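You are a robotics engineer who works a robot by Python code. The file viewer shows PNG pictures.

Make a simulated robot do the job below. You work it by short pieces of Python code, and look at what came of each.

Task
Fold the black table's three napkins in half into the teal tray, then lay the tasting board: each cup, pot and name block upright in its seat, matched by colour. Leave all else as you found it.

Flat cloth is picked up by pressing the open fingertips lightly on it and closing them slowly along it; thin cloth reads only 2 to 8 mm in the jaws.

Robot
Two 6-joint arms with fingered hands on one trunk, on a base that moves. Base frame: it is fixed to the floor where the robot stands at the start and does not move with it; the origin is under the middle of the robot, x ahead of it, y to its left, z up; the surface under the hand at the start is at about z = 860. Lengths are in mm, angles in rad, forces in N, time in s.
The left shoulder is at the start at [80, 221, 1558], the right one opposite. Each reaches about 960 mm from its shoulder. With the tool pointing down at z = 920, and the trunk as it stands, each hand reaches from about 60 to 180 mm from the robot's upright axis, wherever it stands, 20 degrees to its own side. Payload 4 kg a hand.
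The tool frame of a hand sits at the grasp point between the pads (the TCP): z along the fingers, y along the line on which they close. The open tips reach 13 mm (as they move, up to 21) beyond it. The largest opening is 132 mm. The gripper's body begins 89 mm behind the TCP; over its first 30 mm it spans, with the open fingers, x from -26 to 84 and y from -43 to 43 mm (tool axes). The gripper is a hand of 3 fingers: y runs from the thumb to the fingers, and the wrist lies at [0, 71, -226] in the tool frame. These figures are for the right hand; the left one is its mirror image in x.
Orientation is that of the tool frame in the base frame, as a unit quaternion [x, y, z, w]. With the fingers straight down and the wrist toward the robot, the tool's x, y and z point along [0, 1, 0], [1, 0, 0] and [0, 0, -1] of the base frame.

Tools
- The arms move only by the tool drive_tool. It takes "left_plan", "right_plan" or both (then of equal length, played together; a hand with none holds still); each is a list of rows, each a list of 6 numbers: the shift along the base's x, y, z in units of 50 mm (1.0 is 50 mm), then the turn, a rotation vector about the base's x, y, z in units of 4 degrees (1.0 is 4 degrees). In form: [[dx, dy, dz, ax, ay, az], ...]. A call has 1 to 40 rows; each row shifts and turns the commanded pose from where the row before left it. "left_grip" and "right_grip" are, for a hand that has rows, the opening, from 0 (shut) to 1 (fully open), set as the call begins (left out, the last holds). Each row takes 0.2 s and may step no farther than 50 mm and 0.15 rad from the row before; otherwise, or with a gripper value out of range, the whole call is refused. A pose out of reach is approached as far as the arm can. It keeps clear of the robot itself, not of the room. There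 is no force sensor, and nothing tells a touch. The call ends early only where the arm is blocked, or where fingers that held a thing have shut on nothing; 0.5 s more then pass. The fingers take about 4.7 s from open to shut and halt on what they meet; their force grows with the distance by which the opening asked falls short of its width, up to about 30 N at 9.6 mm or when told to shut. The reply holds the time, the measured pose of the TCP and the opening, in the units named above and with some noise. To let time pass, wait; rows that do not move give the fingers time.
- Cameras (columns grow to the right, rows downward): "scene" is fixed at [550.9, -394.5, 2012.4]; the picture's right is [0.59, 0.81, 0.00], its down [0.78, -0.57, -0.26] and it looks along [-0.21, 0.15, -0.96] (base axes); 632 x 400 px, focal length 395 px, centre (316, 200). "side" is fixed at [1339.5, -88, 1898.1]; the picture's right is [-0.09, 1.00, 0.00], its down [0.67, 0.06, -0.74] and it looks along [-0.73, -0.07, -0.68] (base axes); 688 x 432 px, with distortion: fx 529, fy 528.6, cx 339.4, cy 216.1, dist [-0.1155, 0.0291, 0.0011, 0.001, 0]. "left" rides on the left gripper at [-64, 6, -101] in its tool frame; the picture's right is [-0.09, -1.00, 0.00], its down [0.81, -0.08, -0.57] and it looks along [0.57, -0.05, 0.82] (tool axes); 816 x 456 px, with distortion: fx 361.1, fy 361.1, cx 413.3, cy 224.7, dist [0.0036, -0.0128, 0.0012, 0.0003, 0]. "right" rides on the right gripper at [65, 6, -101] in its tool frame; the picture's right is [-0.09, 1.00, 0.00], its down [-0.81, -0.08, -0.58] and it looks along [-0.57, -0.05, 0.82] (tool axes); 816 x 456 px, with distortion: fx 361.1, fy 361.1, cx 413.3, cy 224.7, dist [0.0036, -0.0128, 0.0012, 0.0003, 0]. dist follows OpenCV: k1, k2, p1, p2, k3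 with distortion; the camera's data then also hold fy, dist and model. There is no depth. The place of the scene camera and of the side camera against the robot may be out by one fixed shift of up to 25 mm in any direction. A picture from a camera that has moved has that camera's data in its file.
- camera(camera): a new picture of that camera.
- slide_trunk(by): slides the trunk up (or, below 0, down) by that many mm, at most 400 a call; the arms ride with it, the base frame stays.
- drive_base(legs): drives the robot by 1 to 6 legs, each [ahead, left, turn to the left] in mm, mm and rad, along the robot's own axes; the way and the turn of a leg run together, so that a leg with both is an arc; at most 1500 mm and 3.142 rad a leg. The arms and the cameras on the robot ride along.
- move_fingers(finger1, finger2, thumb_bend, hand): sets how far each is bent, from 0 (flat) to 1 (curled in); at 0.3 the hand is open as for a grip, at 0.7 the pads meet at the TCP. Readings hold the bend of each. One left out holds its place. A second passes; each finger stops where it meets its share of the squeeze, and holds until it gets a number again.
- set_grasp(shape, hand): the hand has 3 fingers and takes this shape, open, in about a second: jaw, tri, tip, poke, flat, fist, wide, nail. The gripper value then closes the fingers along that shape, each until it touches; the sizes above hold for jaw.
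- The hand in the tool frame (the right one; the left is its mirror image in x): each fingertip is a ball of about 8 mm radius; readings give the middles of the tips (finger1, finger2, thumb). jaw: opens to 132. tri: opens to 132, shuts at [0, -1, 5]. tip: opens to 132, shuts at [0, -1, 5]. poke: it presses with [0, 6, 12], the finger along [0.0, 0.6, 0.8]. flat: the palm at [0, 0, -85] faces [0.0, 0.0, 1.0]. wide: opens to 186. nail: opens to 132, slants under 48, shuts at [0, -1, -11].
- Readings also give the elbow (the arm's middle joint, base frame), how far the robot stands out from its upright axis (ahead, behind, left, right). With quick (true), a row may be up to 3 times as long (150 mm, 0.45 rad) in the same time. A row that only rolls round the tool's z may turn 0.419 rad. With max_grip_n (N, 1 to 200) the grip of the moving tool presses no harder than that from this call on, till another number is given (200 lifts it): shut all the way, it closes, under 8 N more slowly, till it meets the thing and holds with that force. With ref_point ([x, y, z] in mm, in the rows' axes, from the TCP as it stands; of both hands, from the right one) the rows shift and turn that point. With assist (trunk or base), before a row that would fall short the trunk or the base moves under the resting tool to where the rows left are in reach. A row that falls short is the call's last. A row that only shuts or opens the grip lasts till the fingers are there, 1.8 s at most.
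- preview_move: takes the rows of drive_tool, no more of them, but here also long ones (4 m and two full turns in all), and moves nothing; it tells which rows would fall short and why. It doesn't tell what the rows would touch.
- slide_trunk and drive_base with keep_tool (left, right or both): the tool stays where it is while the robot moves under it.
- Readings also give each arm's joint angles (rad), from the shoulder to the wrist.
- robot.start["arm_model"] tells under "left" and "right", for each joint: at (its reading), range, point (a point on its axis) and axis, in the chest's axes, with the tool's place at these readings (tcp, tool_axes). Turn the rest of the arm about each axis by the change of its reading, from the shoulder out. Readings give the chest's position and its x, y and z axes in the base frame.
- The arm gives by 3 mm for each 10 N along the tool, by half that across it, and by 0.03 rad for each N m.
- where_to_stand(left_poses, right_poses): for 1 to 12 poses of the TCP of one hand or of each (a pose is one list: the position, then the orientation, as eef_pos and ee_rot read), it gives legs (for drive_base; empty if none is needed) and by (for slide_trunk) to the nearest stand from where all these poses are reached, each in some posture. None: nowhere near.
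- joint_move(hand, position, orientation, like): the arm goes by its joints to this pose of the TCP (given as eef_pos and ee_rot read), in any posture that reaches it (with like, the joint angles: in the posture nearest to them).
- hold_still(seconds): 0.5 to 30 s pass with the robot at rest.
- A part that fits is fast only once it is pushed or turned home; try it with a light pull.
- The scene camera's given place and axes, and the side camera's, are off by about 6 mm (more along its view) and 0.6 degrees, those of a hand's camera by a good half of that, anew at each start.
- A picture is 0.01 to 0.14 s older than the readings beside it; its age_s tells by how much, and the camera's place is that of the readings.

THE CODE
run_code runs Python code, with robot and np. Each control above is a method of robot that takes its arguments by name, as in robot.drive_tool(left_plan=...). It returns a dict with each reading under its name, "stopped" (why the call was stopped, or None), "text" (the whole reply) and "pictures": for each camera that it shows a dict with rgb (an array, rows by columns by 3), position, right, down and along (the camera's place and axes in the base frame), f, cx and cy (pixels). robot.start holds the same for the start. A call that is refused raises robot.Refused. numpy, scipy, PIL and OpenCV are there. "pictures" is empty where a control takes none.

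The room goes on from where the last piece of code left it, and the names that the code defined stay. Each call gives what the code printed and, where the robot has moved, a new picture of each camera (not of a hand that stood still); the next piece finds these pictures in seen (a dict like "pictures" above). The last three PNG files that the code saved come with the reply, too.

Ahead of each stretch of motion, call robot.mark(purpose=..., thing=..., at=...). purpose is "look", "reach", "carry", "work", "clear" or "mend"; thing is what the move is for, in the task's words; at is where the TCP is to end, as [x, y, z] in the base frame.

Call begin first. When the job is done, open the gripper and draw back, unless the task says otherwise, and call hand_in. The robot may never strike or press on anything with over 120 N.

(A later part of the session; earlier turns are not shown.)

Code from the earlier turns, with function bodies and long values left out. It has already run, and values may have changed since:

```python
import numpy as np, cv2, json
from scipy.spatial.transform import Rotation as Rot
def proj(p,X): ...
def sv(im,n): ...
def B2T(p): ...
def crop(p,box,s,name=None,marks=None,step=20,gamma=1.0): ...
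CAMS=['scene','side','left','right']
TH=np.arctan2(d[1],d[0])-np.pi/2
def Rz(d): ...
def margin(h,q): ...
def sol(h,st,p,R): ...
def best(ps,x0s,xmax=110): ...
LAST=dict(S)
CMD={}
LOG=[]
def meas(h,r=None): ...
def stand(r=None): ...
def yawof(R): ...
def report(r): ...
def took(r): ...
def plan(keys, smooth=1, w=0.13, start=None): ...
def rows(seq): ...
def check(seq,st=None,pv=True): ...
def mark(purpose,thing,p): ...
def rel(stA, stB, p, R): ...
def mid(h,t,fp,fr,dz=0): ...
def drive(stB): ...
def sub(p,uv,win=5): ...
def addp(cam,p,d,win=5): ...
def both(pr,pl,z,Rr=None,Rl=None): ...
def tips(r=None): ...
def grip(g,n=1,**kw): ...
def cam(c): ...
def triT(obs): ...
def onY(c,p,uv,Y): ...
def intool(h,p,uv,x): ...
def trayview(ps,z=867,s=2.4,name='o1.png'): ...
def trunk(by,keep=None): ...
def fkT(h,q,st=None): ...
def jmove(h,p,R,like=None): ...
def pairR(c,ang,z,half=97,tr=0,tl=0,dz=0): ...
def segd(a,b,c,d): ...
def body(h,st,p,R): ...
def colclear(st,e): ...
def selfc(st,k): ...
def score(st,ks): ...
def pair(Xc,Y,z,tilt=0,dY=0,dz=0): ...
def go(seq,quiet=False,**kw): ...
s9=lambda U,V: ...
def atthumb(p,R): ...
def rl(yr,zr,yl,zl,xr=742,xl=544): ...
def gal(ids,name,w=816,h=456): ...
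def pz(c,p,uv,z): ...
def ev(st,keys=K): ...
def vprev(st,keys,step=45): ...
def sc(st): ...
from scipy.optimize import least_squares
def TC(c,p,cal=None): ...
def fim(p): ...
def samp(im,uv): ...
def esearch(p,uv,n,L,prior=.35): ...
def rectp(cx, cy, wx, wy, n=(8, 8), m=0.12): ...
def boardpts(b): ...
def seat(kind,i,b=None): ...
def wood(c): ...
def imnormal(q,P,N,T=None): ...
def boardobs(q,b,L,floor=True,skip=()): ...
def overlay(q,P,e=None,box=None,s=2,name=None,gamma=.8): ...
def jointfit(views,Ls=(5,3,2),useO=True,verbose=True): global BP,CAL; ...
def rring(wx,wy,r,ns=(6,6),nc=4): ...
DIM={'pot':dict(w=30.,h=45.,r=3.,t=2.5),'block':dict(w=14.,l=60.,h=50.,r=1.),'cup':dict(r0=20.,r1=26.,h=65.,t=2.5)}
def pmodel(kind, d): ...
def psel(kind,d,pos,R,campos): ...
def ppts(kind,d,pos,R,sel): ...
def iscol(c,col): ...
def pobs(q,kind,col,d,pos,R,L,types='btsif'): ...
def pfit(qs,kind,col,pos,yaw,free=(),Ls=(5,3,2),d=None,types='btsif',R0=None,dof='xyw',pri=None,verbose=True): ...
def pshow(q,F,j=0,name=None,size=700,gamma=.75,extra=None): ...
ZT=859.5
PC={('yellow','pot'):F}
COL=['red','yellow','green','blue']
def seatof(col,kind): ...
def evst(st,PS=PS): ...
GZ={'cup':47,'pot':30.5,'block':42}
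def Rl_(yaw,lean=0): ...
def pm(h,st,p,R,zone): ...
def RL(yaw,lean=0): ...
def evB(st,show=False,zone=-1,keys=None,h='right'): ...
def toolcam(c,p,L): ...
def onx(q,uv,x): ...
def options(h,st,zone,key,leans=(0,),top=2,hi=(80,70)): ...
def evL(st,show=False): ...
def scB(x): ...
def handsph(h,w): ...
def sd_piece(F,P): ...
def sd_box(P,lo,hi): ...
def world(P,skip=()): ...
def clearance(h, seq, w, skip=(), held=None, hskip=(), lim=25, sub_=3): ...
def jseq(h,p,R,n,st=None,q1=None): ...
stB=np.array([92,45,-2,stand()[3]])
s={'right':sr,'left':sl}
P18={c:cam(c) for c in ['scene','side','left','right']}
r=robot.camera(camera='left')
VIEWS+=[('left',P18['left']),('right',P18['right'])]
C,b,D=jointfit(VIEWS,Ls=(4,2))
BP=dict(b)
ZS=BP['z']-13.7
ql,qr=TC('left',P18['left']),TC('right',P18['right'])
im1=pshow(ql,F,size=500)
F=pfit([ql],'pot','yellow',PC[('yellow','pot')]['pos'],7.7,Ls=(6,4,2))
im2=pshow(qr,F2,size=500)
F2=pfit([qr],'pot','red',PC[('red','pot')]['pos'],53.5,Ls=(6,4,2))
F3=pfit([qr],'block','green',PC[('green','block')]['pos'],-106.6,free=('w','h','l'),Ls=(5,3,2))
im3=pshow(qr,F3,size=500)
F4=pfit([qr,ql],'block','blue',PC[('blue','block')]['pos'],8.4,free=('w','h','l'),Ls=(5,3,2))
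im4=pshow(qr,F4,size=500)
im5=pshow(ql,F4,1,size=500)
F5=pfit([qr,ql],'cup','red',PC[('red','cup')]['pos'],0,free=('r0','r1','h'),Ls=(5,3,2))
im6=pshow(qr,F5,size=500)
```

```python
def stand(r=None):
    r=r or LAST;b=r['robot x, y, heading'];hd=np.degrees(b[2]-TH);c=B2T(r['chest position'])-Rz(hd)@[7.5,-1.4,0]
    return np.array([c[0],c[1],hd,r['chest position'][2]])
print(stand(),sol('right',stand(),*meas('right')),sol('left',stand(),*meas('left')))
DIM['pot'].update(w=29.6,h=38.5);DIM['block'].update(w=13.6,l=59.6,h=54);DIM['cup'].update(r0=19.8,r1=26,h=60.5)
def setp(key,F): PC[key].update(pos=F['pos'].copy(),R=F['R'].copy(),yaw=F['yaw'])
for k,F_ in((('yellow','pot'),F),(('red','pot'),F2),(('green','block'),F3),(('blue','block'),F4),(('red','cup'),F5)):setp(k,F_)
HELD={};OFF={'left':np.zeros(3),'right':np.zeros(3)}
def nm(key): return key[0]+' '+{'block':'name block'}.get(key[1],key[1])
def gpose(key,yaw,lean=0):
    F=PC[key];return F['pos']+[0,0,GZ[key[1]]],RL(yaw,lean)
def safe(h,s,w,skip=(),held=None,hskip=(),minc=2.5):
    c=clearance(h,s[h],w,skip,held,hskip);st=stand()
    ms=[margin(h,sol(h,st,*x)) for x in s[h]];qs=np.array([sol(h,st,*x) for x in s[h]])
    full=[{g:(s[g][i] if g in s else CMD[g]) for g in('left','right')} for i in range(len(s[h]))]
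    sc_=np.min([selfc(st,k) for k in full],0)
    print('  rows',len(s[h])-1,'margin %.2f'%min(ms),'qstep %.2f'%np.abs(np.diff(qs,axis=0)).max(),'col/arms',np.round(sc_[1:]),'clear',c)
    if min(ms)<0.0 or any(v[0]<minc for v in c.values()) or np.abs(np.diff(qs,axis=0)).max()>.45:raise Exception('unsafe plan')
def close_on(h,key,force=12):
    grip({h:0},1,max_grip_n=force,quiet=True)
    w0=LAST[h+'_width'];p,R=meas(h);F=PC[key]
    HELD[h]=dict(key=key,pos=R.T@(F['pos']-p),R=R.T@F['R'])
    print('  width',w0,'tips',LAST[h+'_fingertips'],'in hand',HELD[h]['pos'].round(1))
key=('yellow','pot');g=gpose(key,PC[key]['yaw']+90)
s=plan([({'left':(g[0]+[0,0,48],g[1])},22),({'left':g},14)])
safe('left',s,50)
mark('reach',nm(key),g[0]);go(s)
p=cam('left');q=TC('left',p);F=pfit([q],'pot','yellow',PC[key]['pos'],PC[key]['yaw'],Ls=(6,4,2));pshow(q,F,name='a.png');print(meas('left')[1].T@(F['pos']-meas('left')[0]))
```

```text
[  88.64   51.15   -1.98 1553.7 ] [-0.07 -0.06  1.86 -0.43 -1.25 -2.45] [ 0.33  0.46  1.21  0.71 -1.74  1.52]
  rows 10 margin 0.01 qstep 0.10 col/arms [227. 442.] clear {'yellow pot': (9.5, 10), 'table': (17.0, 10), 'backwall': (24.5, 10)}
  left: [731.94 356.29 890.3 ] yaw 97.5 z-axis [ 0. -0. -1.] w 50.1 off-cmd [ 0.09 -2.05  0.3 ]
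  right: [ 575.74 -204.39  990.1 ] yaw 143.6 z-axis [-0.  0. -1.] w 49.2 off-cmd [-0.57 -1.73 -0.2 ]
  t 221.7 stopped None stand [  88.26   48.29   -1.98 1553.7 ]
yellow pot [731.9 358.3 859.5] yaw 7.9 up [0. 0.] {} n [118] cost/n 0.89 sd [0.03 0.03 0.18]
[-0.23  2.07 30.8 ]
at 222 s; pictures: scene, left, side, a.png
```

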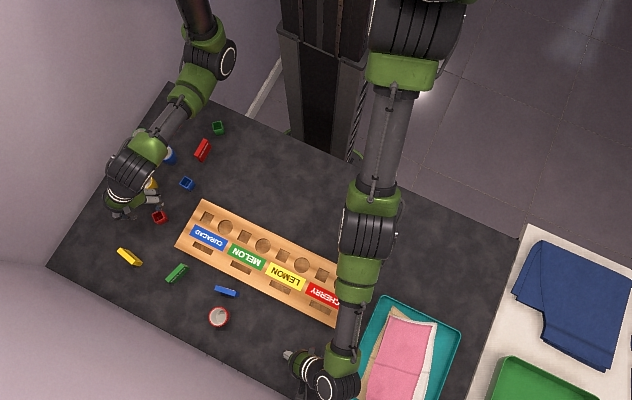

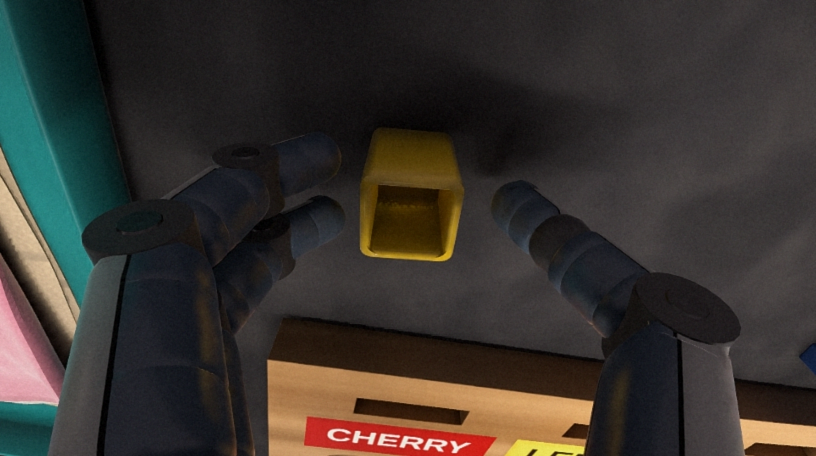

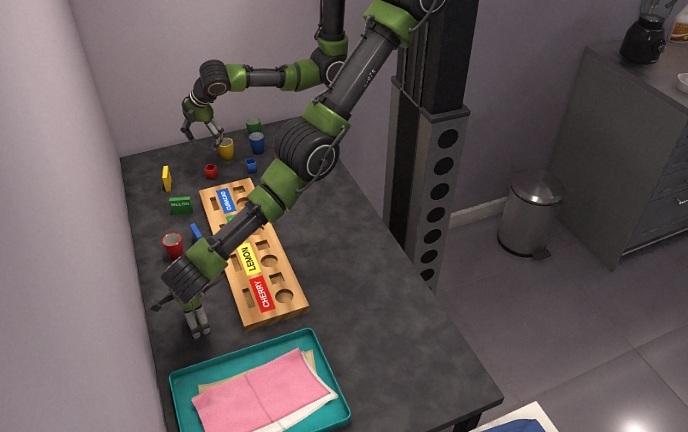

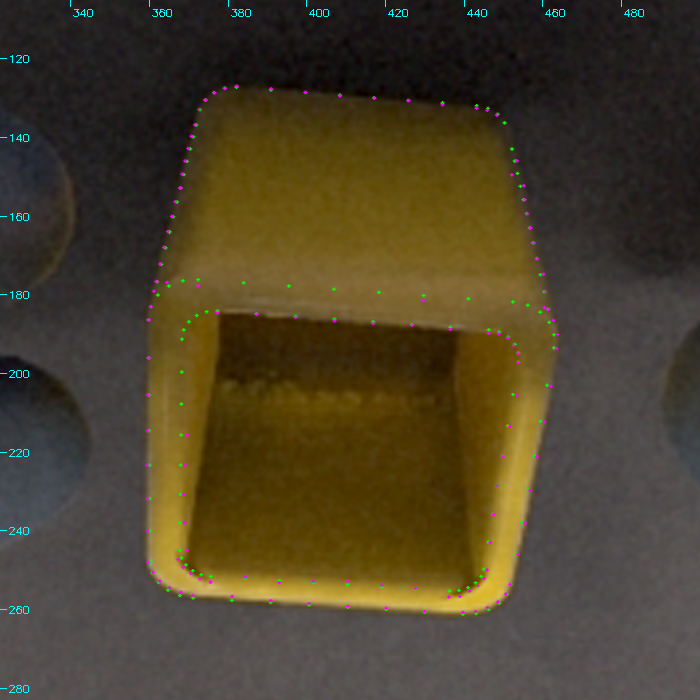

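```python
def rebase(h): CMD[h]=meas(h)
def close_on(h,key,force=12,centre=True):
    p,R=meas(h);F=PC[key];d=np.zeros(3)
    if centre:
        d=F['pos']+[0,0,GZ[key[1]]]-p;d[2]=0
        if np.linalg.norm(d)<1.0:d*=0
    tg=(CMD[h][0]+d,CMD[h][1]);n=1 if not d.any() else max(3,int(np.ceil((LAST[h+'_width']-{'pot':29,'block':13,'cup':50}[key[1]])/5.6)))
    go({h:[CMD[h]]+[tg]*n},quiet=True,**{h+'_grip':0},max_grip_n=force)
    p,R=meas(h);HELD[h]=dict(key=key,pos=R.T@(F['pos']-p),R=R.T@F['R'])
    print('  width',LAST[h+'_width'],'tips',LAST[h+'_fingertips'],'in hand',HELD[h]['pos'].round(1));rebase(h)
def seatpose(h,yaw,dz,sp=None,th=None):
    # TCP pose that puts the held piece upright with its bottom dz over the seat's floor; yaw = rough hand yaw
    H=HELD[h];col,kind=H['key'];sp=seatof(col,kind) if sp is None else sp;th=BP['th'] if th is None else th
    Rp=lambda a:Rz(a)@H['R'].T
    if kind=='cup':a=yaw-yawof(Rp(0))
    else:a=min((th+k*(90 if kind=='pot' else 180) for k in range(4)),key=lambda a:abs((yawof(Rp(a))-yaw+180)%360-180))
    R=Rp(a);return np.array([sp[0],sp[1],ZS+dz])-R@H['pos'],R
def boardfit(q,Ls=(6,3,2),near=None,rad=140):
    b=dict(BP);x=np.zeros(4)
    def bb(x):return {**BP,'x':BP['x']+x[0]+np.radians(x[3])*(near[1]-BP['y']),'y':BP['y']+x[1]-np.radians(x[3])*(near[0]-BP['x']),'z':BP['z']+x[2],'th':BP['th']+x[3]}
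    for L in Ls:
        i,e,n=boardobs(q,bb(x),L);k=np.linalg.norm(boardpts(bb(x))[0][i][:,:2]-near[:2],axis=1)<rad;i,e,n=i[k],e[k],n[k]
        def f(x):
            d=np.sum((proj(q,boardpts(bb(x))[0][i])-e)*n,1)/max(.5,L/4);return np.r_[np.sign(d)*np.sqrt(np.log1p(d*d))*.5,x/[2,2,.5,.3]]
        s=least_squares(f,x+1e-3);x=s.x
    print('  board shift',x.round(2),'n',len(i),'sd',np.sqrt(np.diag(np.linalg.inv(s.jac.T@s.jac))).round(2));return bb(x),e
def hoverfit(h,name='a.png',types='btsif',Ls=(7,4,2),pri=None):
    H=HELD[h];col,kind=H['key'];p=cam(h);q=TC(h,p);pp,R=meas(h);sp=seatof(col,kind)
    F=pfit([q],kind,col,pp+R@H['pos'],0,R0=R@H['R'],dof='xyzuvw',pri=pri or dict(x=2,y=2,z=.15,u=1,v=1,w=2),Ls=Ls,types=types)
    b,e=boardfit(q,near=sp);s_=seat({'cup':'c','pot':'p','block':'s'}[kind],COL.index(col),b)
    old=H['pos'];H['pos']=R.T@(F['pos']-pp);H['R']=R.T@F['R'];H['sp']=s_;H['th']=b['th']
    print('  in hand',old.round(1),'->',H['pos'].round(1),'seat-piece',(s_-F['pos']).round(1))
    sel=psel(kind,F['d'],F['pos'],F['R'],q['position']);P=np.vstack([ppts(kind,F['d'],F['pos'],F['R'],sel)[0],boardpts(b)[0][[k[0] in 'cpslo' for k in boardpts(b)[2]]]])
    overlay(q,P,np.vstack([F['ob'][0][1],e]),(250,20,590,340),3,name);rebase(h);return F
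def carry(h,via,tg,v=30):
    H=HELD[h];s=plan(via+[({h:tg},16)],smooth=1)
    safe(h,s,LAST[h+'_width'],skip=(H['key'],),held=(H['key'][1],H['pos'],H['R']),hskip=('table',));return s
h='left';setp(key,F);mark('reach',nm(key),g[0]);close_on(h,key)
tg=seatpose(h,90,24);p0,R0=CMD[h]
s=carry(h,[({h:(p0+[-3,0,30],R0)},15),({h:(p0+[-40,-35,55],R0)},25),({h:(tg[0]+[15,12,18],tg[1])},36)],tg)
mark('carry',nm(key),seatpose(h,90,0)[0]);go(s)
F=hoverfit(h)
```

```text
width 26.7 tips [[-11.7, 19.8, 5.4], [11.9, 20.4, 4.9], [0.3, -22.1, 2.4]] in hand [-0.  -0.6 31.1]
  rows 16 margin -0.00 qstep 0.13 col/arms [213. 374.] clear {'table': (17.6, 0), 'backwall': (24.7, 0), 'held-board': (10.3, 16)}
Traceback (most recent call last):
  File "code129", line 41, in <module>
    s=carry(h,[({h:(p0+[-3,0,30],R0)},15),({h:(p0+[-40,-35,55],R0)},25),({h:(tg[0]+[15,12,18],tg[1])},36)],tg)
  File "code129", line 38, in carry
    safe(h,s,LAST[h+'_width'],skip=(H['key'],),held=(H['key'][1],H['pos'],H['R']),hskip=('table',));return s
    ~~~~^^^^^^^^^^^^^^^^^^^^^^^^^^^^^^^^^^^^^^^^^^^^^^^^^^^^^^^^^^^^^^^^^^^^^^^^^^^^^^^^^^^^^^^^^^^
  File "code128", line 19, in safe
    if min(ms)<0.0 or any(v[0]<minc for v in c.values()) or np.abs(np.diff(qs,axis=0)).max()>.45:raise Exception('unsafe plan')
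                                                                                                 ^^^^^^^^^^^^^^^^^^^^^^^^^^^^^^
Exception: unsafe plan
at 224 s; pictures: scene, left, side
```

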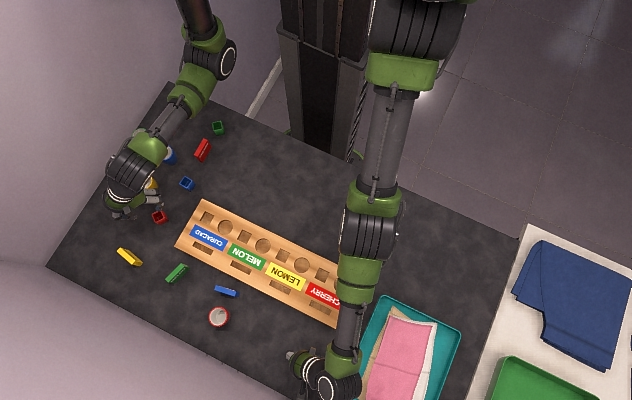

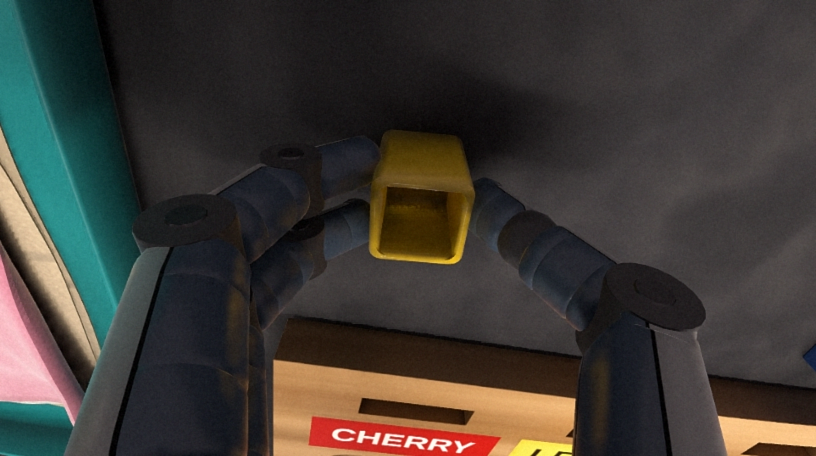

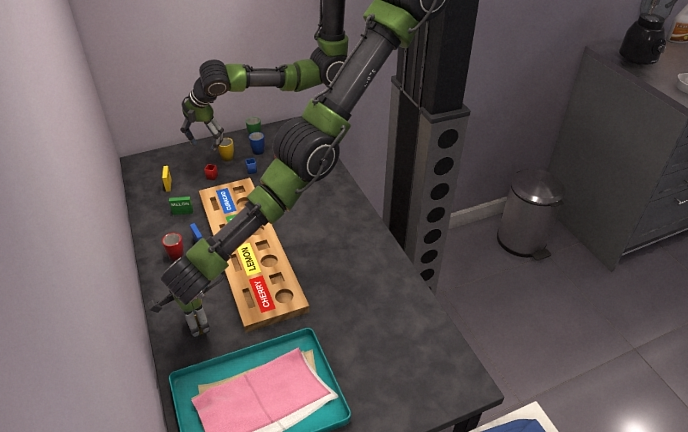

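```python
def safe(h,s,w,skip=(),held=None,hskip=(),minc=2.5):
    c=clearance(h,s[h],w,skip,held,hskip);st=stand()
    ms=[margin(h,sol(h,st,*x)) for x in s[h]];qs=np.array([sol(h,st,*x) for x in s[h]])
    full=[{g:(s[g][i] if g in s else CMD[g]) for g in('left','right')} for i in range(len(s[h]))]
    sc_=np.min([selfc(st,k) for k in full],0)
    print('  rows',len(s[h])-1,'margin %.2f@%d'%(min(ms),np.argmin(ms)),'qstep %.2f'%np.abs(np.diff(qs,axis=0)).max(),'col/arms',np.round(sc_[1:]),'clear',c)
    if min(ms)<min(0.02,ms[0]-.01) or any(v[0]<minc for v in c.values()) or np.abs(np.diff(qs,axis=0)).max()>.45:raise Exception('unsafe plan')
s=carry(h,[({h:(p0+[-3,0,30],R0)},15),({h:(p0+[-40,-35,55],R0)},25),({h:(tg[0]+[15,12,18],tg[1])},36)],tg)
mark('carry',nm(key),seatpose(h,90,0)[0]);go(s)
F=hoverfit(h)
```

```text
rows 16 margin -0.00@0 qstep 0.13 col/arms [213. 374.] clear {'table': (17.6, 0), 'backwall': (24.7, 0), 'held-board': (10.3, 16)}
  left: [515.57 170.47 926.  ] yaw 89.4 z-axis [ 0.  0. -1.] w 27.0 off-cmd [-0.39 -0.3   0.09]
  right: [ 575.68 -204.93  990.  ] yaw 143.6 z-axis [-0.  0. -1.] w 49.2 off-cmd [-0.63 -2.27 -0.3 ]
  t 228.0 stopped None stand [  86.64   47.57   -1.98 1553.7 ]
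yellow pot [515.6 168.8 895.1] yaw -1.5 up [-0.5  0.3] {} n [92] cost/n 0.88 sd [0.07 0.08 0.11 0.14 0.1  0.2 ]
  board shift [-0.03 -0.26 -0.19  0.01] n 118 sd [0.07 0.09 0.14 0.03]
  in hand [-0.  -0.6 31.1] -> [ 0.  -1.7 30.9] seat-piece [  0.4   1.1 -10.7]
at 228 s; pictures: scene, left, side, a.png
```

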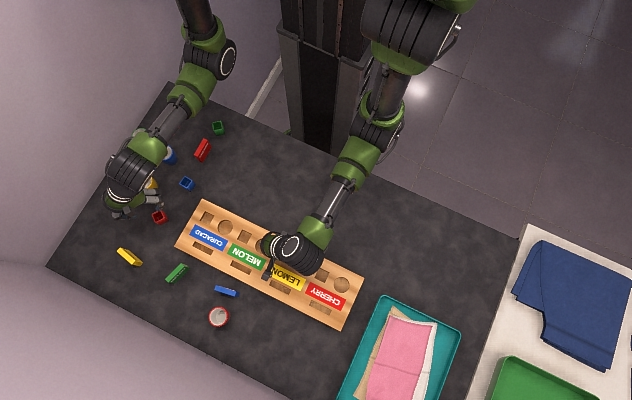

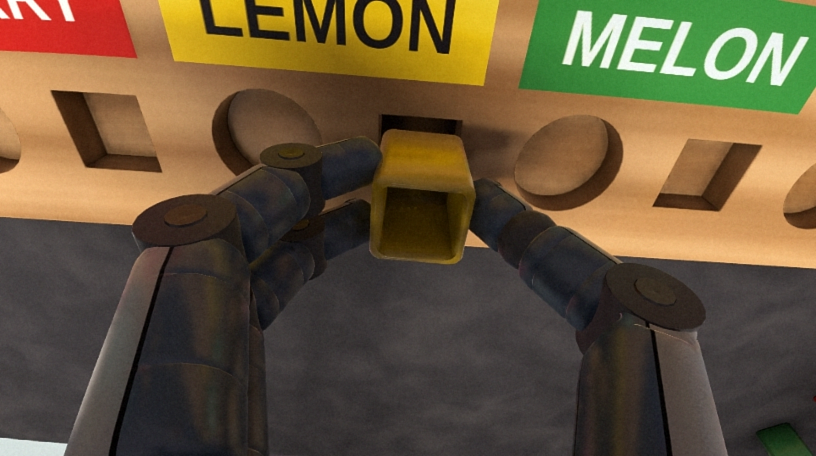

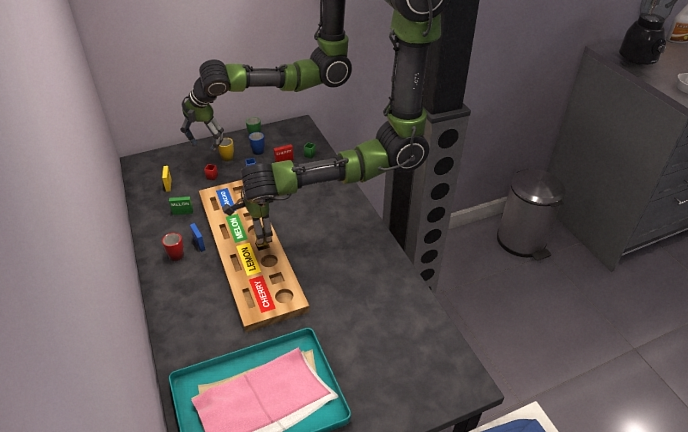

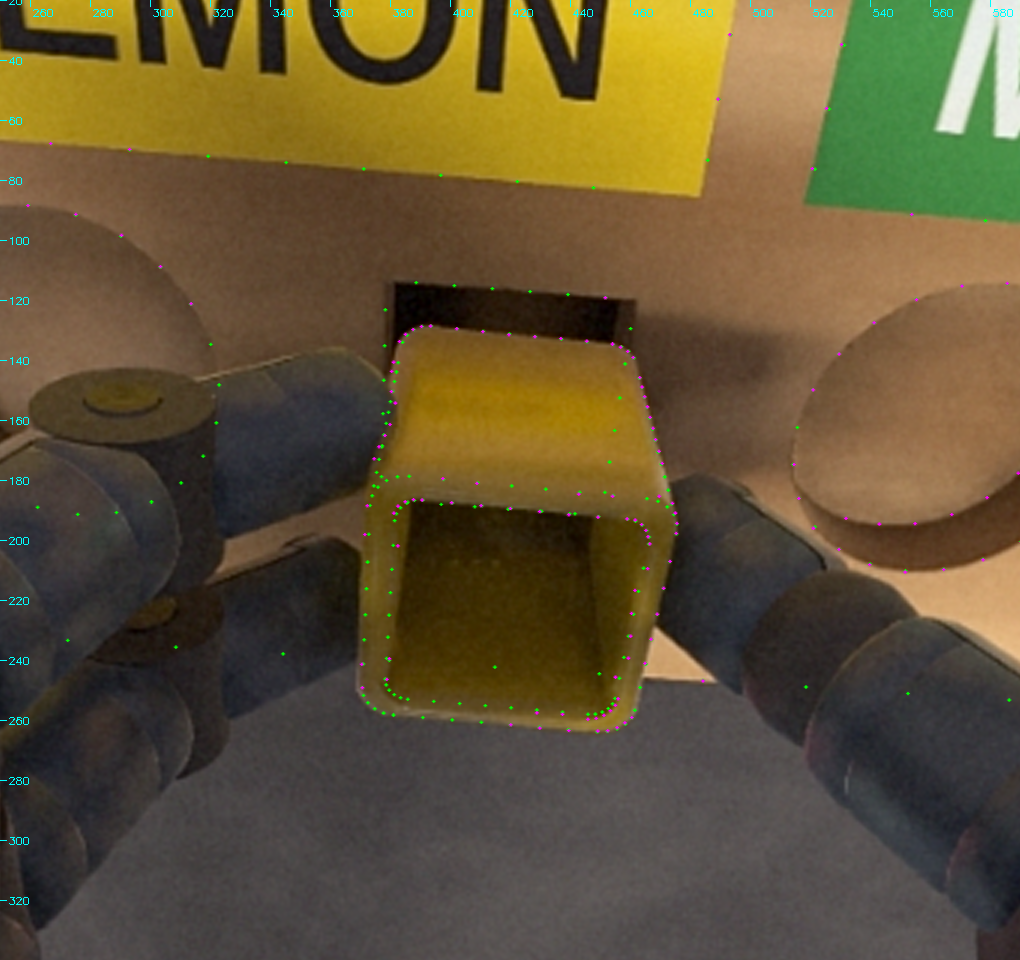

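```python
def insert(h,dz=0.3):
    H=HELD[h];y=yawof(CMD[h][1]);a=seatpose(h,y,18,H['sp'],H['th']);b_=seatpose(h,y,dz,H['sp'],H['th'])
    s=plan([({h:a},-2),({h:(a[0]+[0,0,-6],a[1])},-2),({h:b_},6)],smooth=1)
    safe(h,s,LAST[h+'_width'],skip=(H['key'],),minc=1.5);mark('carry',nm(H['key']),b_[0]);go(s,quiet=True)
    p,R=meas(h);print('  off target',(p-b_[0]).round(1),'width',LAST[h+'_width'])
    q=TC(h,cam(h));col,kind=H['key']
    F=pfit([q],kind,col,p+R@H['pos'],0,R0=R@H['R'],dof='xyzuvw',pri=dict(x=2,y=2,z=1,u=1,v=1,w=2),Ls=(5,3,2),types='tsif');print('  from seat',(F['pos']-[H['sp'][0],H['sp'][1],ZS]).round(1))
    return abs(p[2]-b_[0][2])<2.5 and abs(F['pos'][2]-ZS)<4
ok=insert(h);print(ok)
```

```text
rows 8 margin 0.45@0 qstep 0.02 col/arms [213. 374.] clear {'board': (4.1, 8)}
  off target [ 0.1 -0.   0.8] width 27.0
yellow pot [517.7 170.6 873.4] yaw -0.6 up [-1.3 -0.4] {} n [86] cost/n 0.75 sd [0.2  0.13 0.15 0.2  0.2  0.21]
  from seat [1.7 0.8 2.6]
True
at 230 s; pictures: scene, left, side
```

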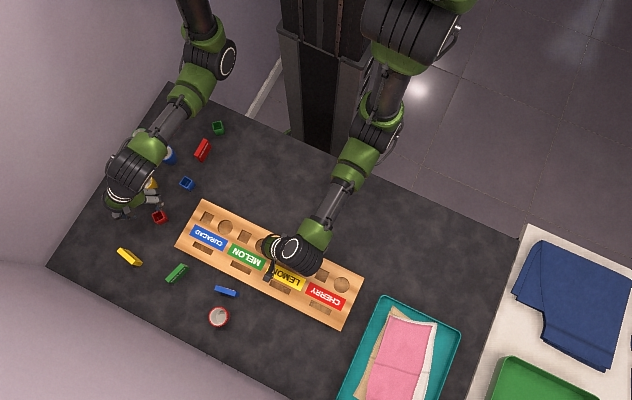

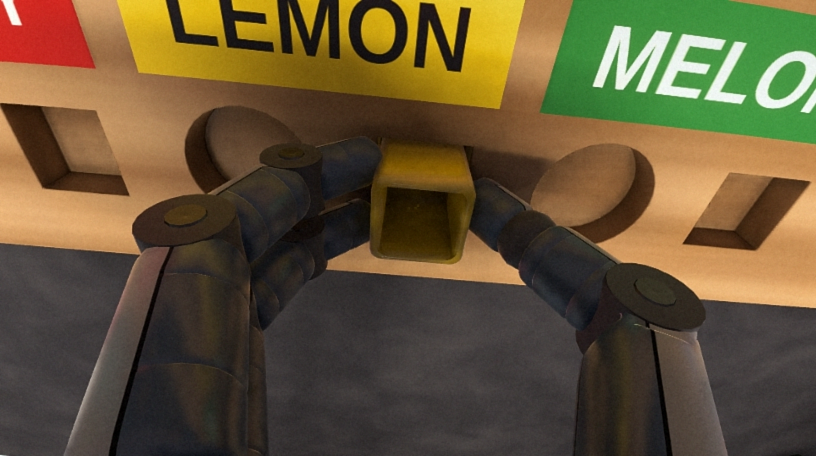

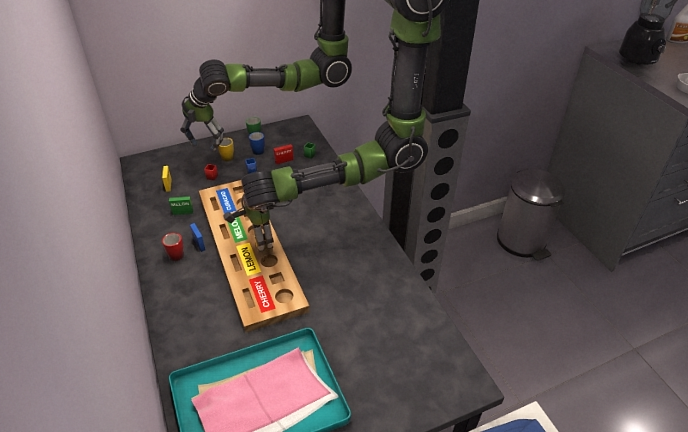

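```python
OPEN={'pot':50,'block':36,'cup':72}
def placed(h):
    H=HELD.pop(h);key=H['key'];p,R=meas(h);Rp=R@H['R'];y=float(np.degrees(np.arctan2(Rp[1,0],Rp[0,0])))
    PC[key].update(pos=np.r_[seatof(*key)[:2],ZS],R=Rz(y),yaw=y,done=True);return key
def leave_to(h,key,yaw,lean=0,zt=975,hov=52,via=(),wrel=None,extra=None):
    # open, rise out of the seat, go on to the hover over the next piece
    old=HELD[h]['key'] if h in HELD else None;p0,R0=CMD[h];g=gpose(key,yaw,lean);up=lambda z:np.r_[p0[:2],z]
    w0=LAST[h+'_width'];keys=[];w=OPEN[key[1]]
    if old:
        top=ZS+DIM[old[1]]['h'];wr=max(w,OPEN[old[1]]-4) if wrel is None else wrel;w=wr
        keys=[({h:(p0,R0)},-2),({h:(up(top+22),R0)},14)]
    hv=(g[0]+[0,0,hov],g[1]);d=hv[0]-p0;d[2]=0;u=d/np.linalg.norm(d);L=np.linalg.norm(d)
    rv=Rot.from_matrix(g[1]@R0.T).as_rotvec();Rm=lambda t:Rot.from_rotvec(rv*t).as_matrix()@R0
    keys+=[({h:(up(zt)+u*min(45,L*.3),Rm(.12))},30)]+[({h:v},42) for v in via]+[({h:(np.r_[hv[0][:2],max(zt,hv[0][2])]-u*min(35,L*.25),Rm(.92))},44),({h:hv},22)]
    s=plan(keys,smooth=1)
    safe(h,s,w,skip=(old,) if old else ())
    if old:
        Hs=dict(HELD[h]);placed(h);c=clearance(h,s[h][4:],min(w,w0+16),lim=8);print('  leaving',c)
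    if extra:
        for g_,e in extra.items():
            n=max(len(e),len(s[h]));s[g_]=e+[e[-1]]*(n-len(e));s[h]=s[h]+[s[h][-1]]*(n-len(s[h]))
    mark('reach',nm(key),g[0]);go(s,**{h+'_grip':w/132},max_grip_n=200,quiet=True);rebase(h);return g
def look(h,key,name='a.png',**kw):
    q=TC(h,cam(h));F=pfit([q],key[1],key[0],PC[key]['pos'],PC[key]['yaw'],Ls=kw.pop('Ls',(9,6,4,2)),**kw);pshow(q,F,name=name,size=600);print('  moved estimate by',(F['pos']-PC[key]['pos']).round(1));return q,F
key=('red','cup');g=leave_to('left',key,120,zt=965)
q,F=look('left',key,free=('r0','r1','t'))
```

```text
rows 15 margin 0.44@7 qstep 0.12 col/arms [214. 333.] clear {'board': (4.3, 2)}
  leaving {'yellow pot': (5.2, 0)}
red cup [737.5  93.8 859.5] yaw 0.0 up [0. 0.] {'r0': 18.63, 'r1': 25.16, 't': 3.08} n [113] cost/n 0.15 sd [0.03 0.03 0.14 0.02 0.04]
  moved estimate by [-0.5 -0.6  0. ]
at 234 s; pictures: scene, left, side, a.png
```

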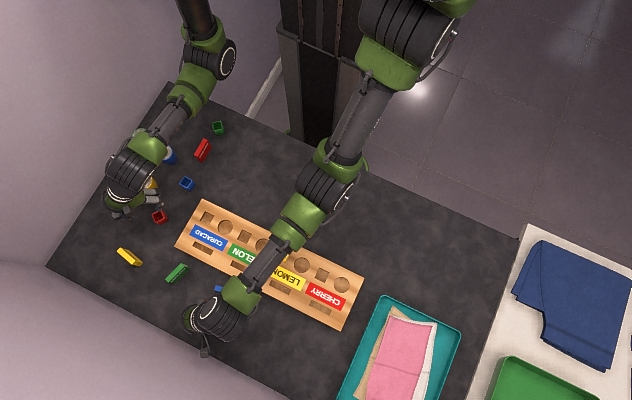

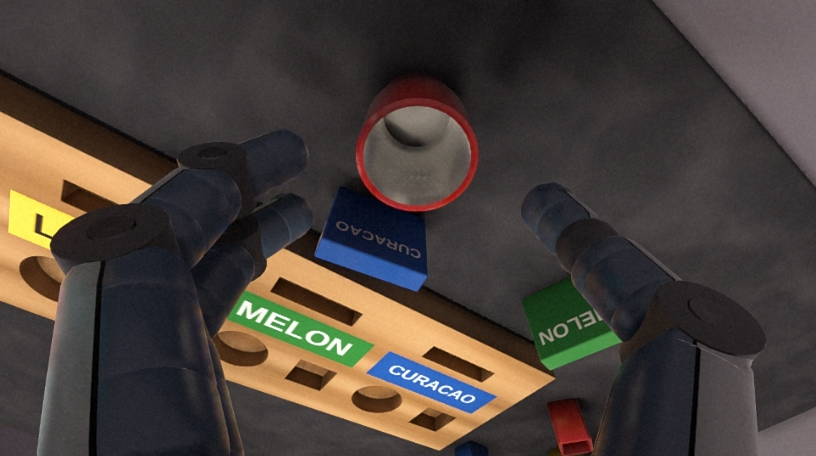

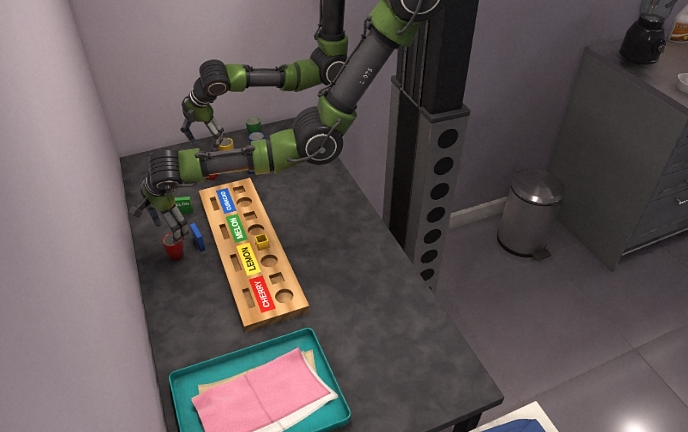

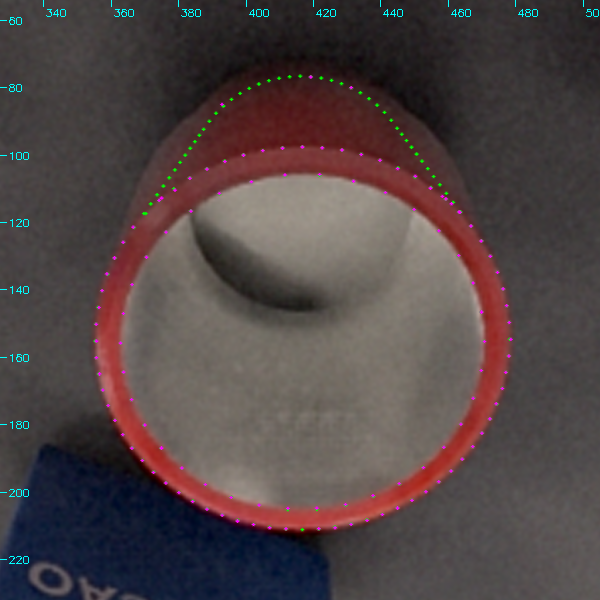

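```python
F=pfit([q,qr],'cup','red',F['pos'],0,free=('r1','h','t'),Ls=(5,3,2),types='tif',d=F['d'])
c=F['pos'];d=qr['position']-c;az=np.arctan2(d[1],d[0]);out=[]
for z in np.arange(2,60,4.):
    rr=[]
    for sg in(1,-1):
        u=np.array([np.cos(az+sg*1.5),np.sin(az+sg*1.5),0]);P=c+u*(20.5+z*.07)+[0,0,z]
        uv,n=imnormal(qr,P[None],u[None],np.array([[0,0,1.]]));t,g_=esearch(qr,uv,n,3.5,.1);sc_=np.sum((proj(qr,P+u)-uv)*n)
        rr.append(20.5+z*.07+t[0]/sc_)
    out.append((z,)+tuple(np.round(rr,1)))
print(np.array(out).T)
crop(P18['right'],(445,365,535,456),9,'b.png',gamma=.55)
```

```text
red cup [737.9  94.1 859.5] yaw 0.0 up [0. 0.] {'r1': 24.95, 'h': 61.67, 't': 3.06} n [106, 65] cost/n 0.34 sd [0.05 0.04 0.03 0.11 0.04]
[[ 2.   6.  10.  14.  18.  22.  26.  30.  34.  38.  42.  46.  50.  54.  58. ]
 [25.2 21.4 21.8 19.7 21.5 22.9 23.8 24.2 24.5 24.5 24.4 23.6 25.7 25.8 25.2]
 [18.5 18.6 19.3 19.4 20.5 21.9 23.1 23.3 23.5 23.7 24.  24.1 24.7 24.5 23.9]]
at 234 s; pictures: b.png
```

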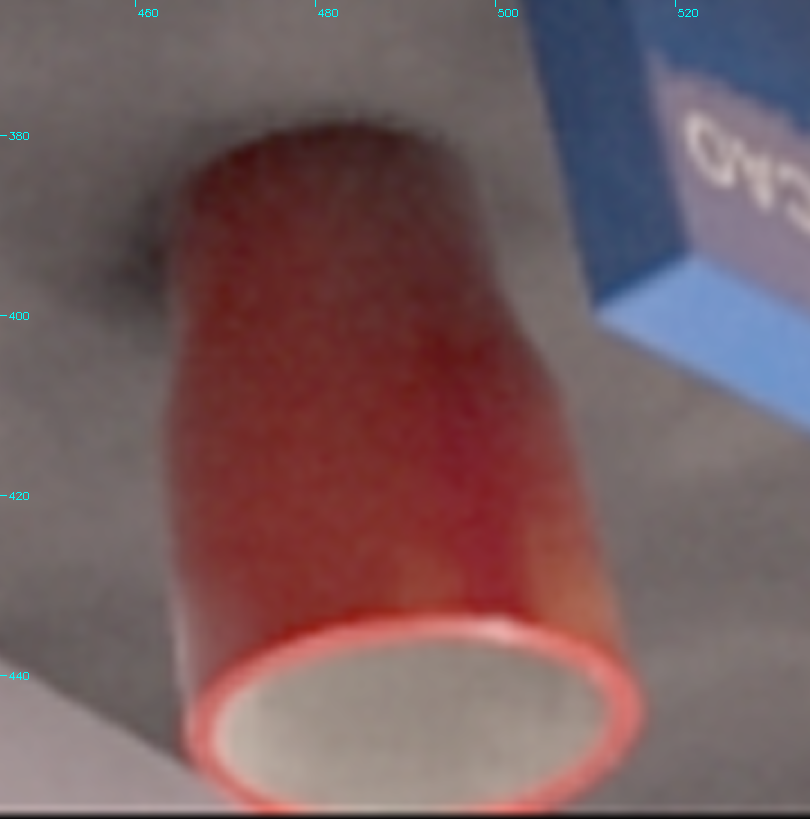

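```python
DIM['cup'].update(r0=20.7,r1=24.95,h=61.7,t=3.05)
_psel0=globals().get('_psel0',psel);_ppts0=globals().get('_ppts0',ppts)
def cupr(z): return np.interp(z,[0,16,26,61.7],[20.7,20.7,23.7,24.95])
def psel(kind,d,pos,R,campos):
    if kind!='cup':return _psel0(kind,d,pos,R,campos)
    k,t,inn,ty=_psel0(kind,{**d,'r0':22.8},pos,R,campos);c=R.T@(campos-pos);da=np.abs((k*5-np.degrees(np.arctan2(c[1],c[0]))+180)%360-180)
    t=np.where(ty=='s',.47+(t-.1)*.55,t);ok=(ty!='b')|(da<45);return k[ok],t[ok],inn[ok],ty[ok]
def ppts(kind,d,pos,R,sel):
    if kind!='cup':return _ppts0(kind,d,pos,R,sel)
    a=_ppts0(kind,d,pos,R,sel);b_=_ppts0(kind,{**d,'r0':22.8},pos,R,sel);s=(sel[3]=='s')[:,None]
    return tuple(np.where(s,y,x) for x,y in zip(a,b_))
F=pfit([q],'cup','red',F['pos'],0,Ls=(4,2));setp(key,F);pshow(q,F,name='a.png',size=500)
def descend(h,key,yaw,lean=0,force=12):
    g=gpose(key,yaw,lean);s=plan([({h:(g[0]+[0,0,32],g[1])},14),({h:g},13)]);safe(h,s,LAST[h+'_width'])
    mark('reach',nm(key),g[0]);go(s,quiet=True);print('  at',(meas(h)[0]-g[0]).round(1));close_on(h,key,force)
descend('left',key,120)
```

```text
red cup [737.9  94.1 859.5] yaw 0.0 up [0. 0.] {} n [117] cost/n 0.20 sd [0.03 0.03]
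  rows 7 margin 0.45@7 qstep 0.05 col/arms [228. 340.] clear {'red cup': (10.6, 4)}
  at [-0.1 -0.8 -0.2]
  width 42.6 tips [[-11.8, 28.1, 5.0], [12.5, 28.8, 4.5], [-0.5, -28.8, 3.2]] in hand [-0.4  0.6 46.3]
at 238 s; pictures: scene, left, side, a.png
```

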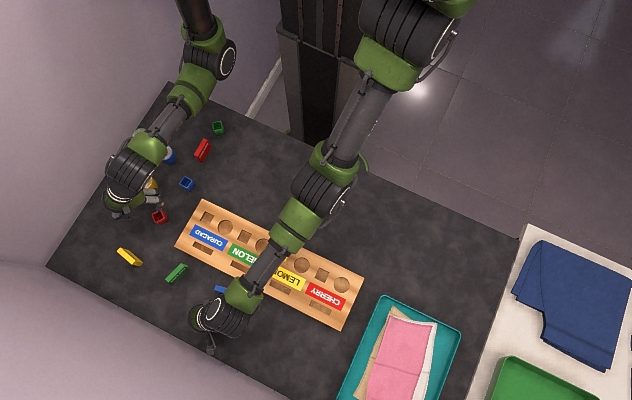

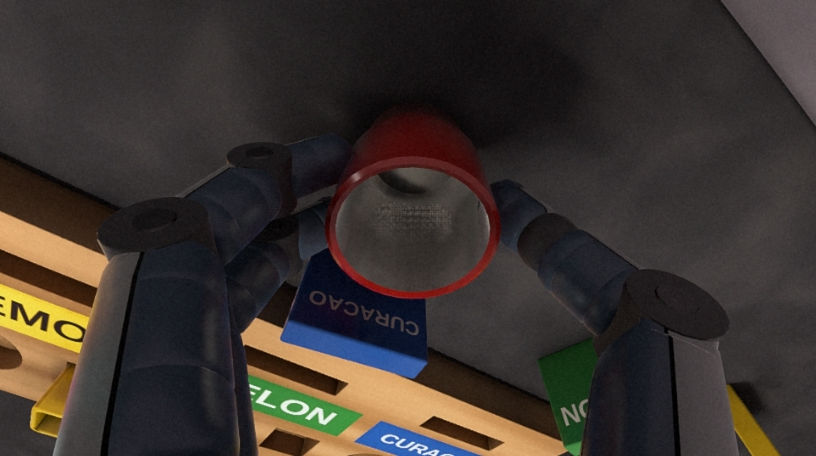

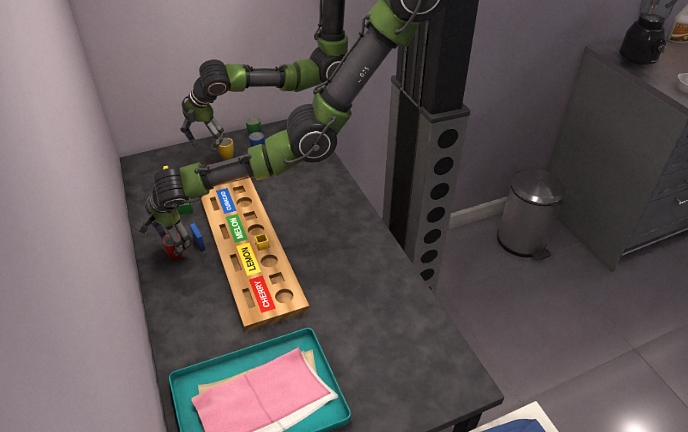

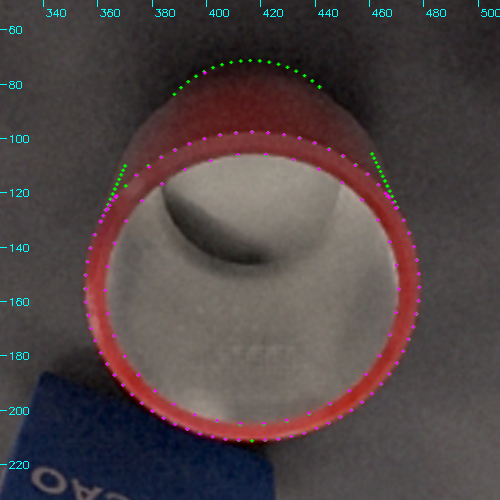

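```python
def tocarry(h,yaw,zb=925,via=(),u0=None,hov=24):
    H=HELD[h];tg=seatpose(h,yaw,hov);p0,R0=CMD[h];zt=p0[2]+zb-ZT;d=tg[0]-p0;d[2]=0;L=np.linalg.norm(d);u=d/L
    rv=Rot.from_matrix(tg[1]@R0.T).as_rotvec();Rm=lambda t:Rot.from_rotvec(rv*t).as_matrix()@R0
    u0=u if u0 is None else np.array(u0,float)
    keys=[({h:(p0+[0,0,(zb-ZT)*.6],R0)},18),({h:(np.r_[p0[:2],zt]+u0*min(35,L*.25),Rm(.08))},30)]+[({h:(np.r_[v[:2],zt],Rm(v[2]))},40) for v in via]+[({h:(np.r_[tg[0][:2],max(zt-8,tg[0][2]+12)]-u*min(16,L*.2),Rm(.97))},40)]
    s=carry(h,keys,tg);return s
def runcarry(h,s,yaw):
    mark('carry',nm(HELD[h]['key']),seatpose(h,yaw,0)[0]);go(s,quiet=True);print('  width',LAST[h+'_width'])
s=tocarry('left',135,zb=920,u0=[-.2,1,0]);runcarry('left',s,135)
F=hoverfit('left')
```

```text
rows 17 margin 0.45@0 qstep 0.11 col/arms [193. 342.] clear {'held-board': (10.3, 17)}
  width 42.6
red cup [516.3 358.  896. ] yaw 14.8 up [-0.5  0.2] {} n [108] cost/n 0.36 sd [0.14 0.17 0.07 0.14 0.12]
  board shift [-0.2   0.19 -0.21 -0.1 ] n 93 sd [0.11 0.14 0.22 0.1 ]
  in hand [-0.4  0.6 46.3] -> [-0.7  0.6 46.2] seat-piece [  0.1  -1.7 -11.7]
at 242 s; pictures: scene, left, side, a.png
```

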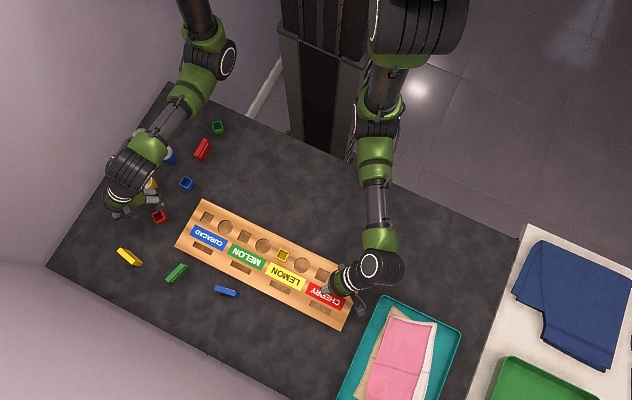

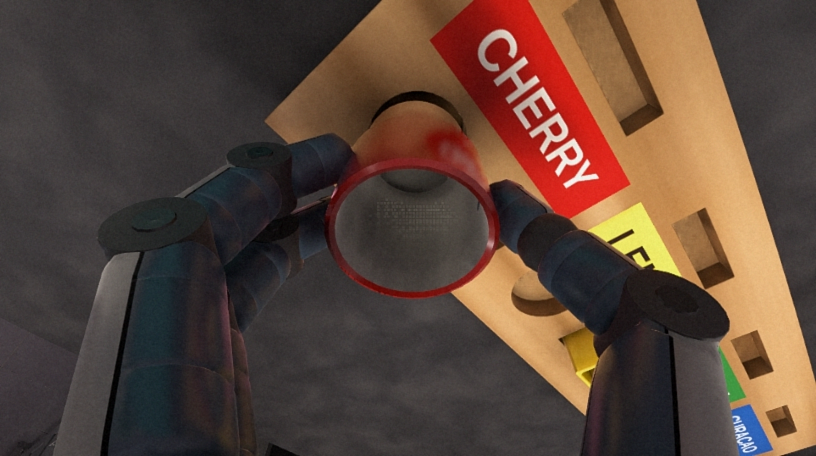

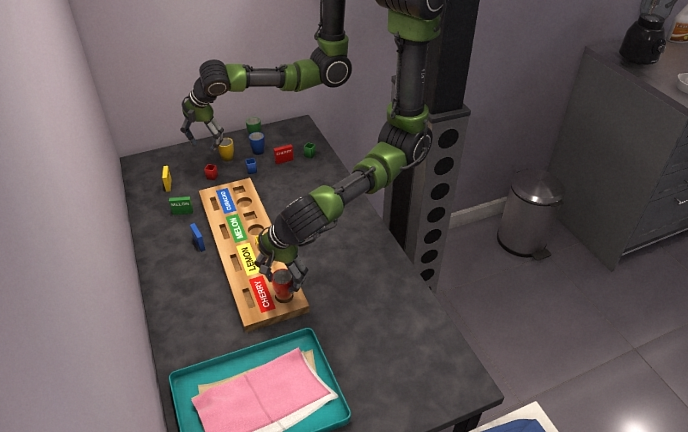

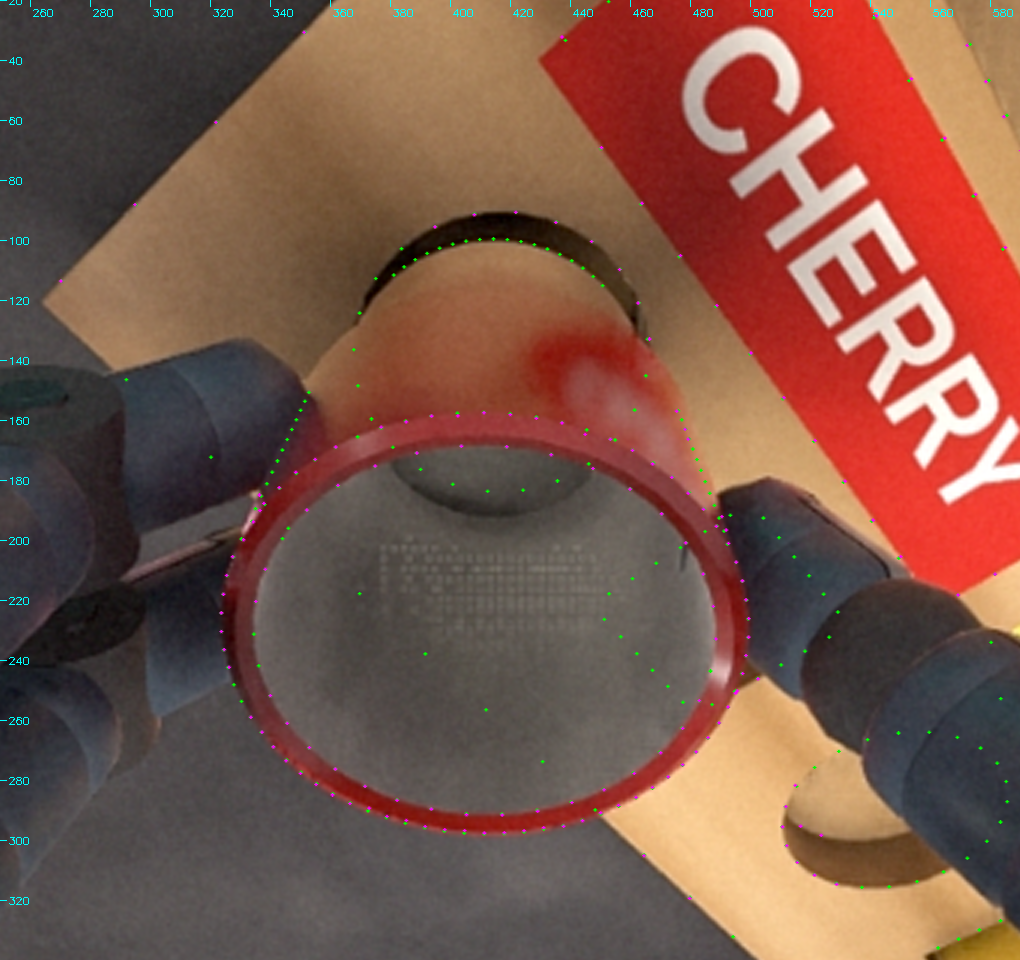

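```python
ok=insert('left',dz=0);print(ok)
```

```text
rows 8 margin 0.58@0 qstep 0.02 col/arms [195. 432.] clear {'board': (19.3, 8)}
  off target [-0.  -0.1  1. ] width 42.6
red cup [516.6 356.2 872. ] yaw 14.8 up [-0.7  0.1] {} n [105] cost/n 0.42 sd [0.16 0.18 0.09 0.15 0.14]
  from seat [ 0.2 -0.1  1.2]
True
at 244 s; pictures: scene, left, side
```

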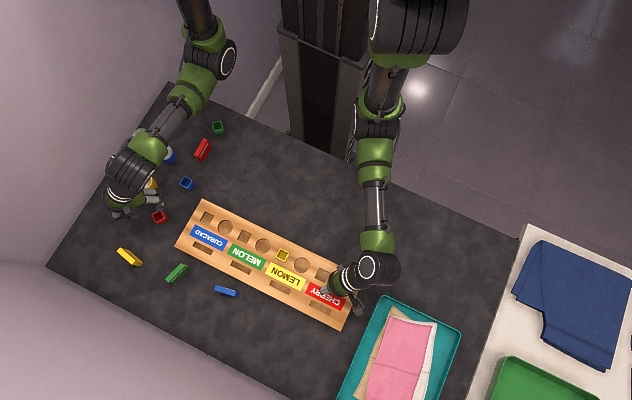

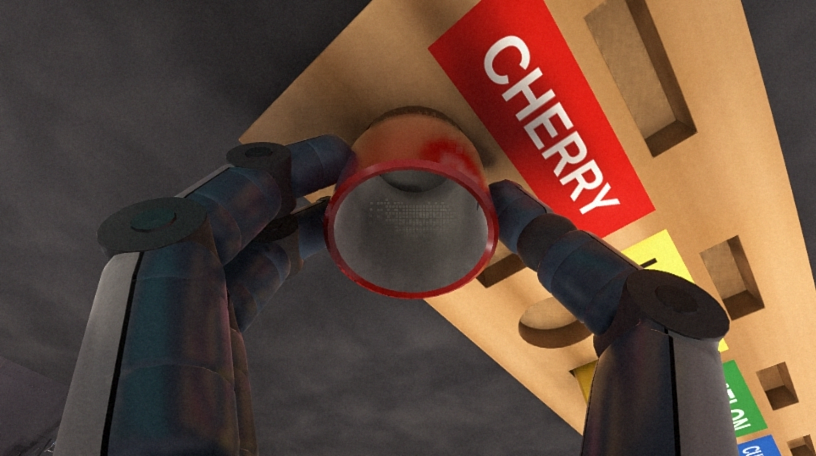

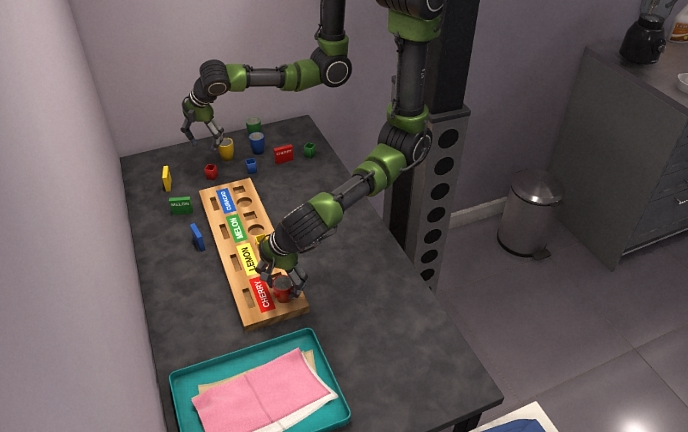

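```python
h='left';p0,R0=CMD[h];park=(np.array([340,520,1010.]),RL(150))
sl=plan([({h:(p0,R0)},-3),({h:(p0+[0,0,42],R0)},14),({h:(p0+[-35,30,75],R0)},30),({h:park},40)])
safe(h,sl,64,skip=(('red','cup'),));placed(h);print(clearance(h,sl[h][4:],62,lim=10))
key=('red','pot');g=gpose(key,PC[key]['yaw']+90);rebase('right')
sr=plan([({'right':(g[0]+[0,0,40],g[1])},15),({'right':g},12)]);safe('right',sr,50)
n=len(sl['left']);s={'left':sl['left'],'right':[sr['right'][0]]*(n-len(sr['right']))+sr['right']}
mark('reach',nm(key),g[0]);go(s,left_grip=70/132,max_grip_n=200)
q,F=look('right',key,Ls=(7,4,2));setp(key,F)
```

```text
rows 15 margin 0.11@15 qstep 0.14 col/arms [168. 401.] clear {'board': (19.2, 0)}
{'red cup': (6.3, 1)}
  rows 11 margin 0.55@0 qstep 0.03 col/arms [198. 434.] clear {'red pot': (9.5, 11), 'table': (17.0, 11)}
  left: [ 339.74  519.61 1010.1 ] yaw 150.2 z-axis [ 0. -0. -1.] w 69.9 off-cmd [-0.26 -0.39  0.1 ]
  right: [ 574.37 -205.71  890.2 ] yaw 145.0 z-axis [ 0. -0. -1.] w 49.2 off-cmd [ 0.64 -0.47  0.2 ]
  t 248.3 stopped None stand [  86.12   48.3    -1.98 1553.7 ]
red pot [ 573.  -205.3  859.5] yaw 55.0 up [0. 0.] {} n [109] cost/n 1.05 sd [0.03 0.03 0.2 ]
  moved estimate by [-0.8 -0.1  0. ]
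at 248 s; pictures: scene, right, left, side, a.png
```

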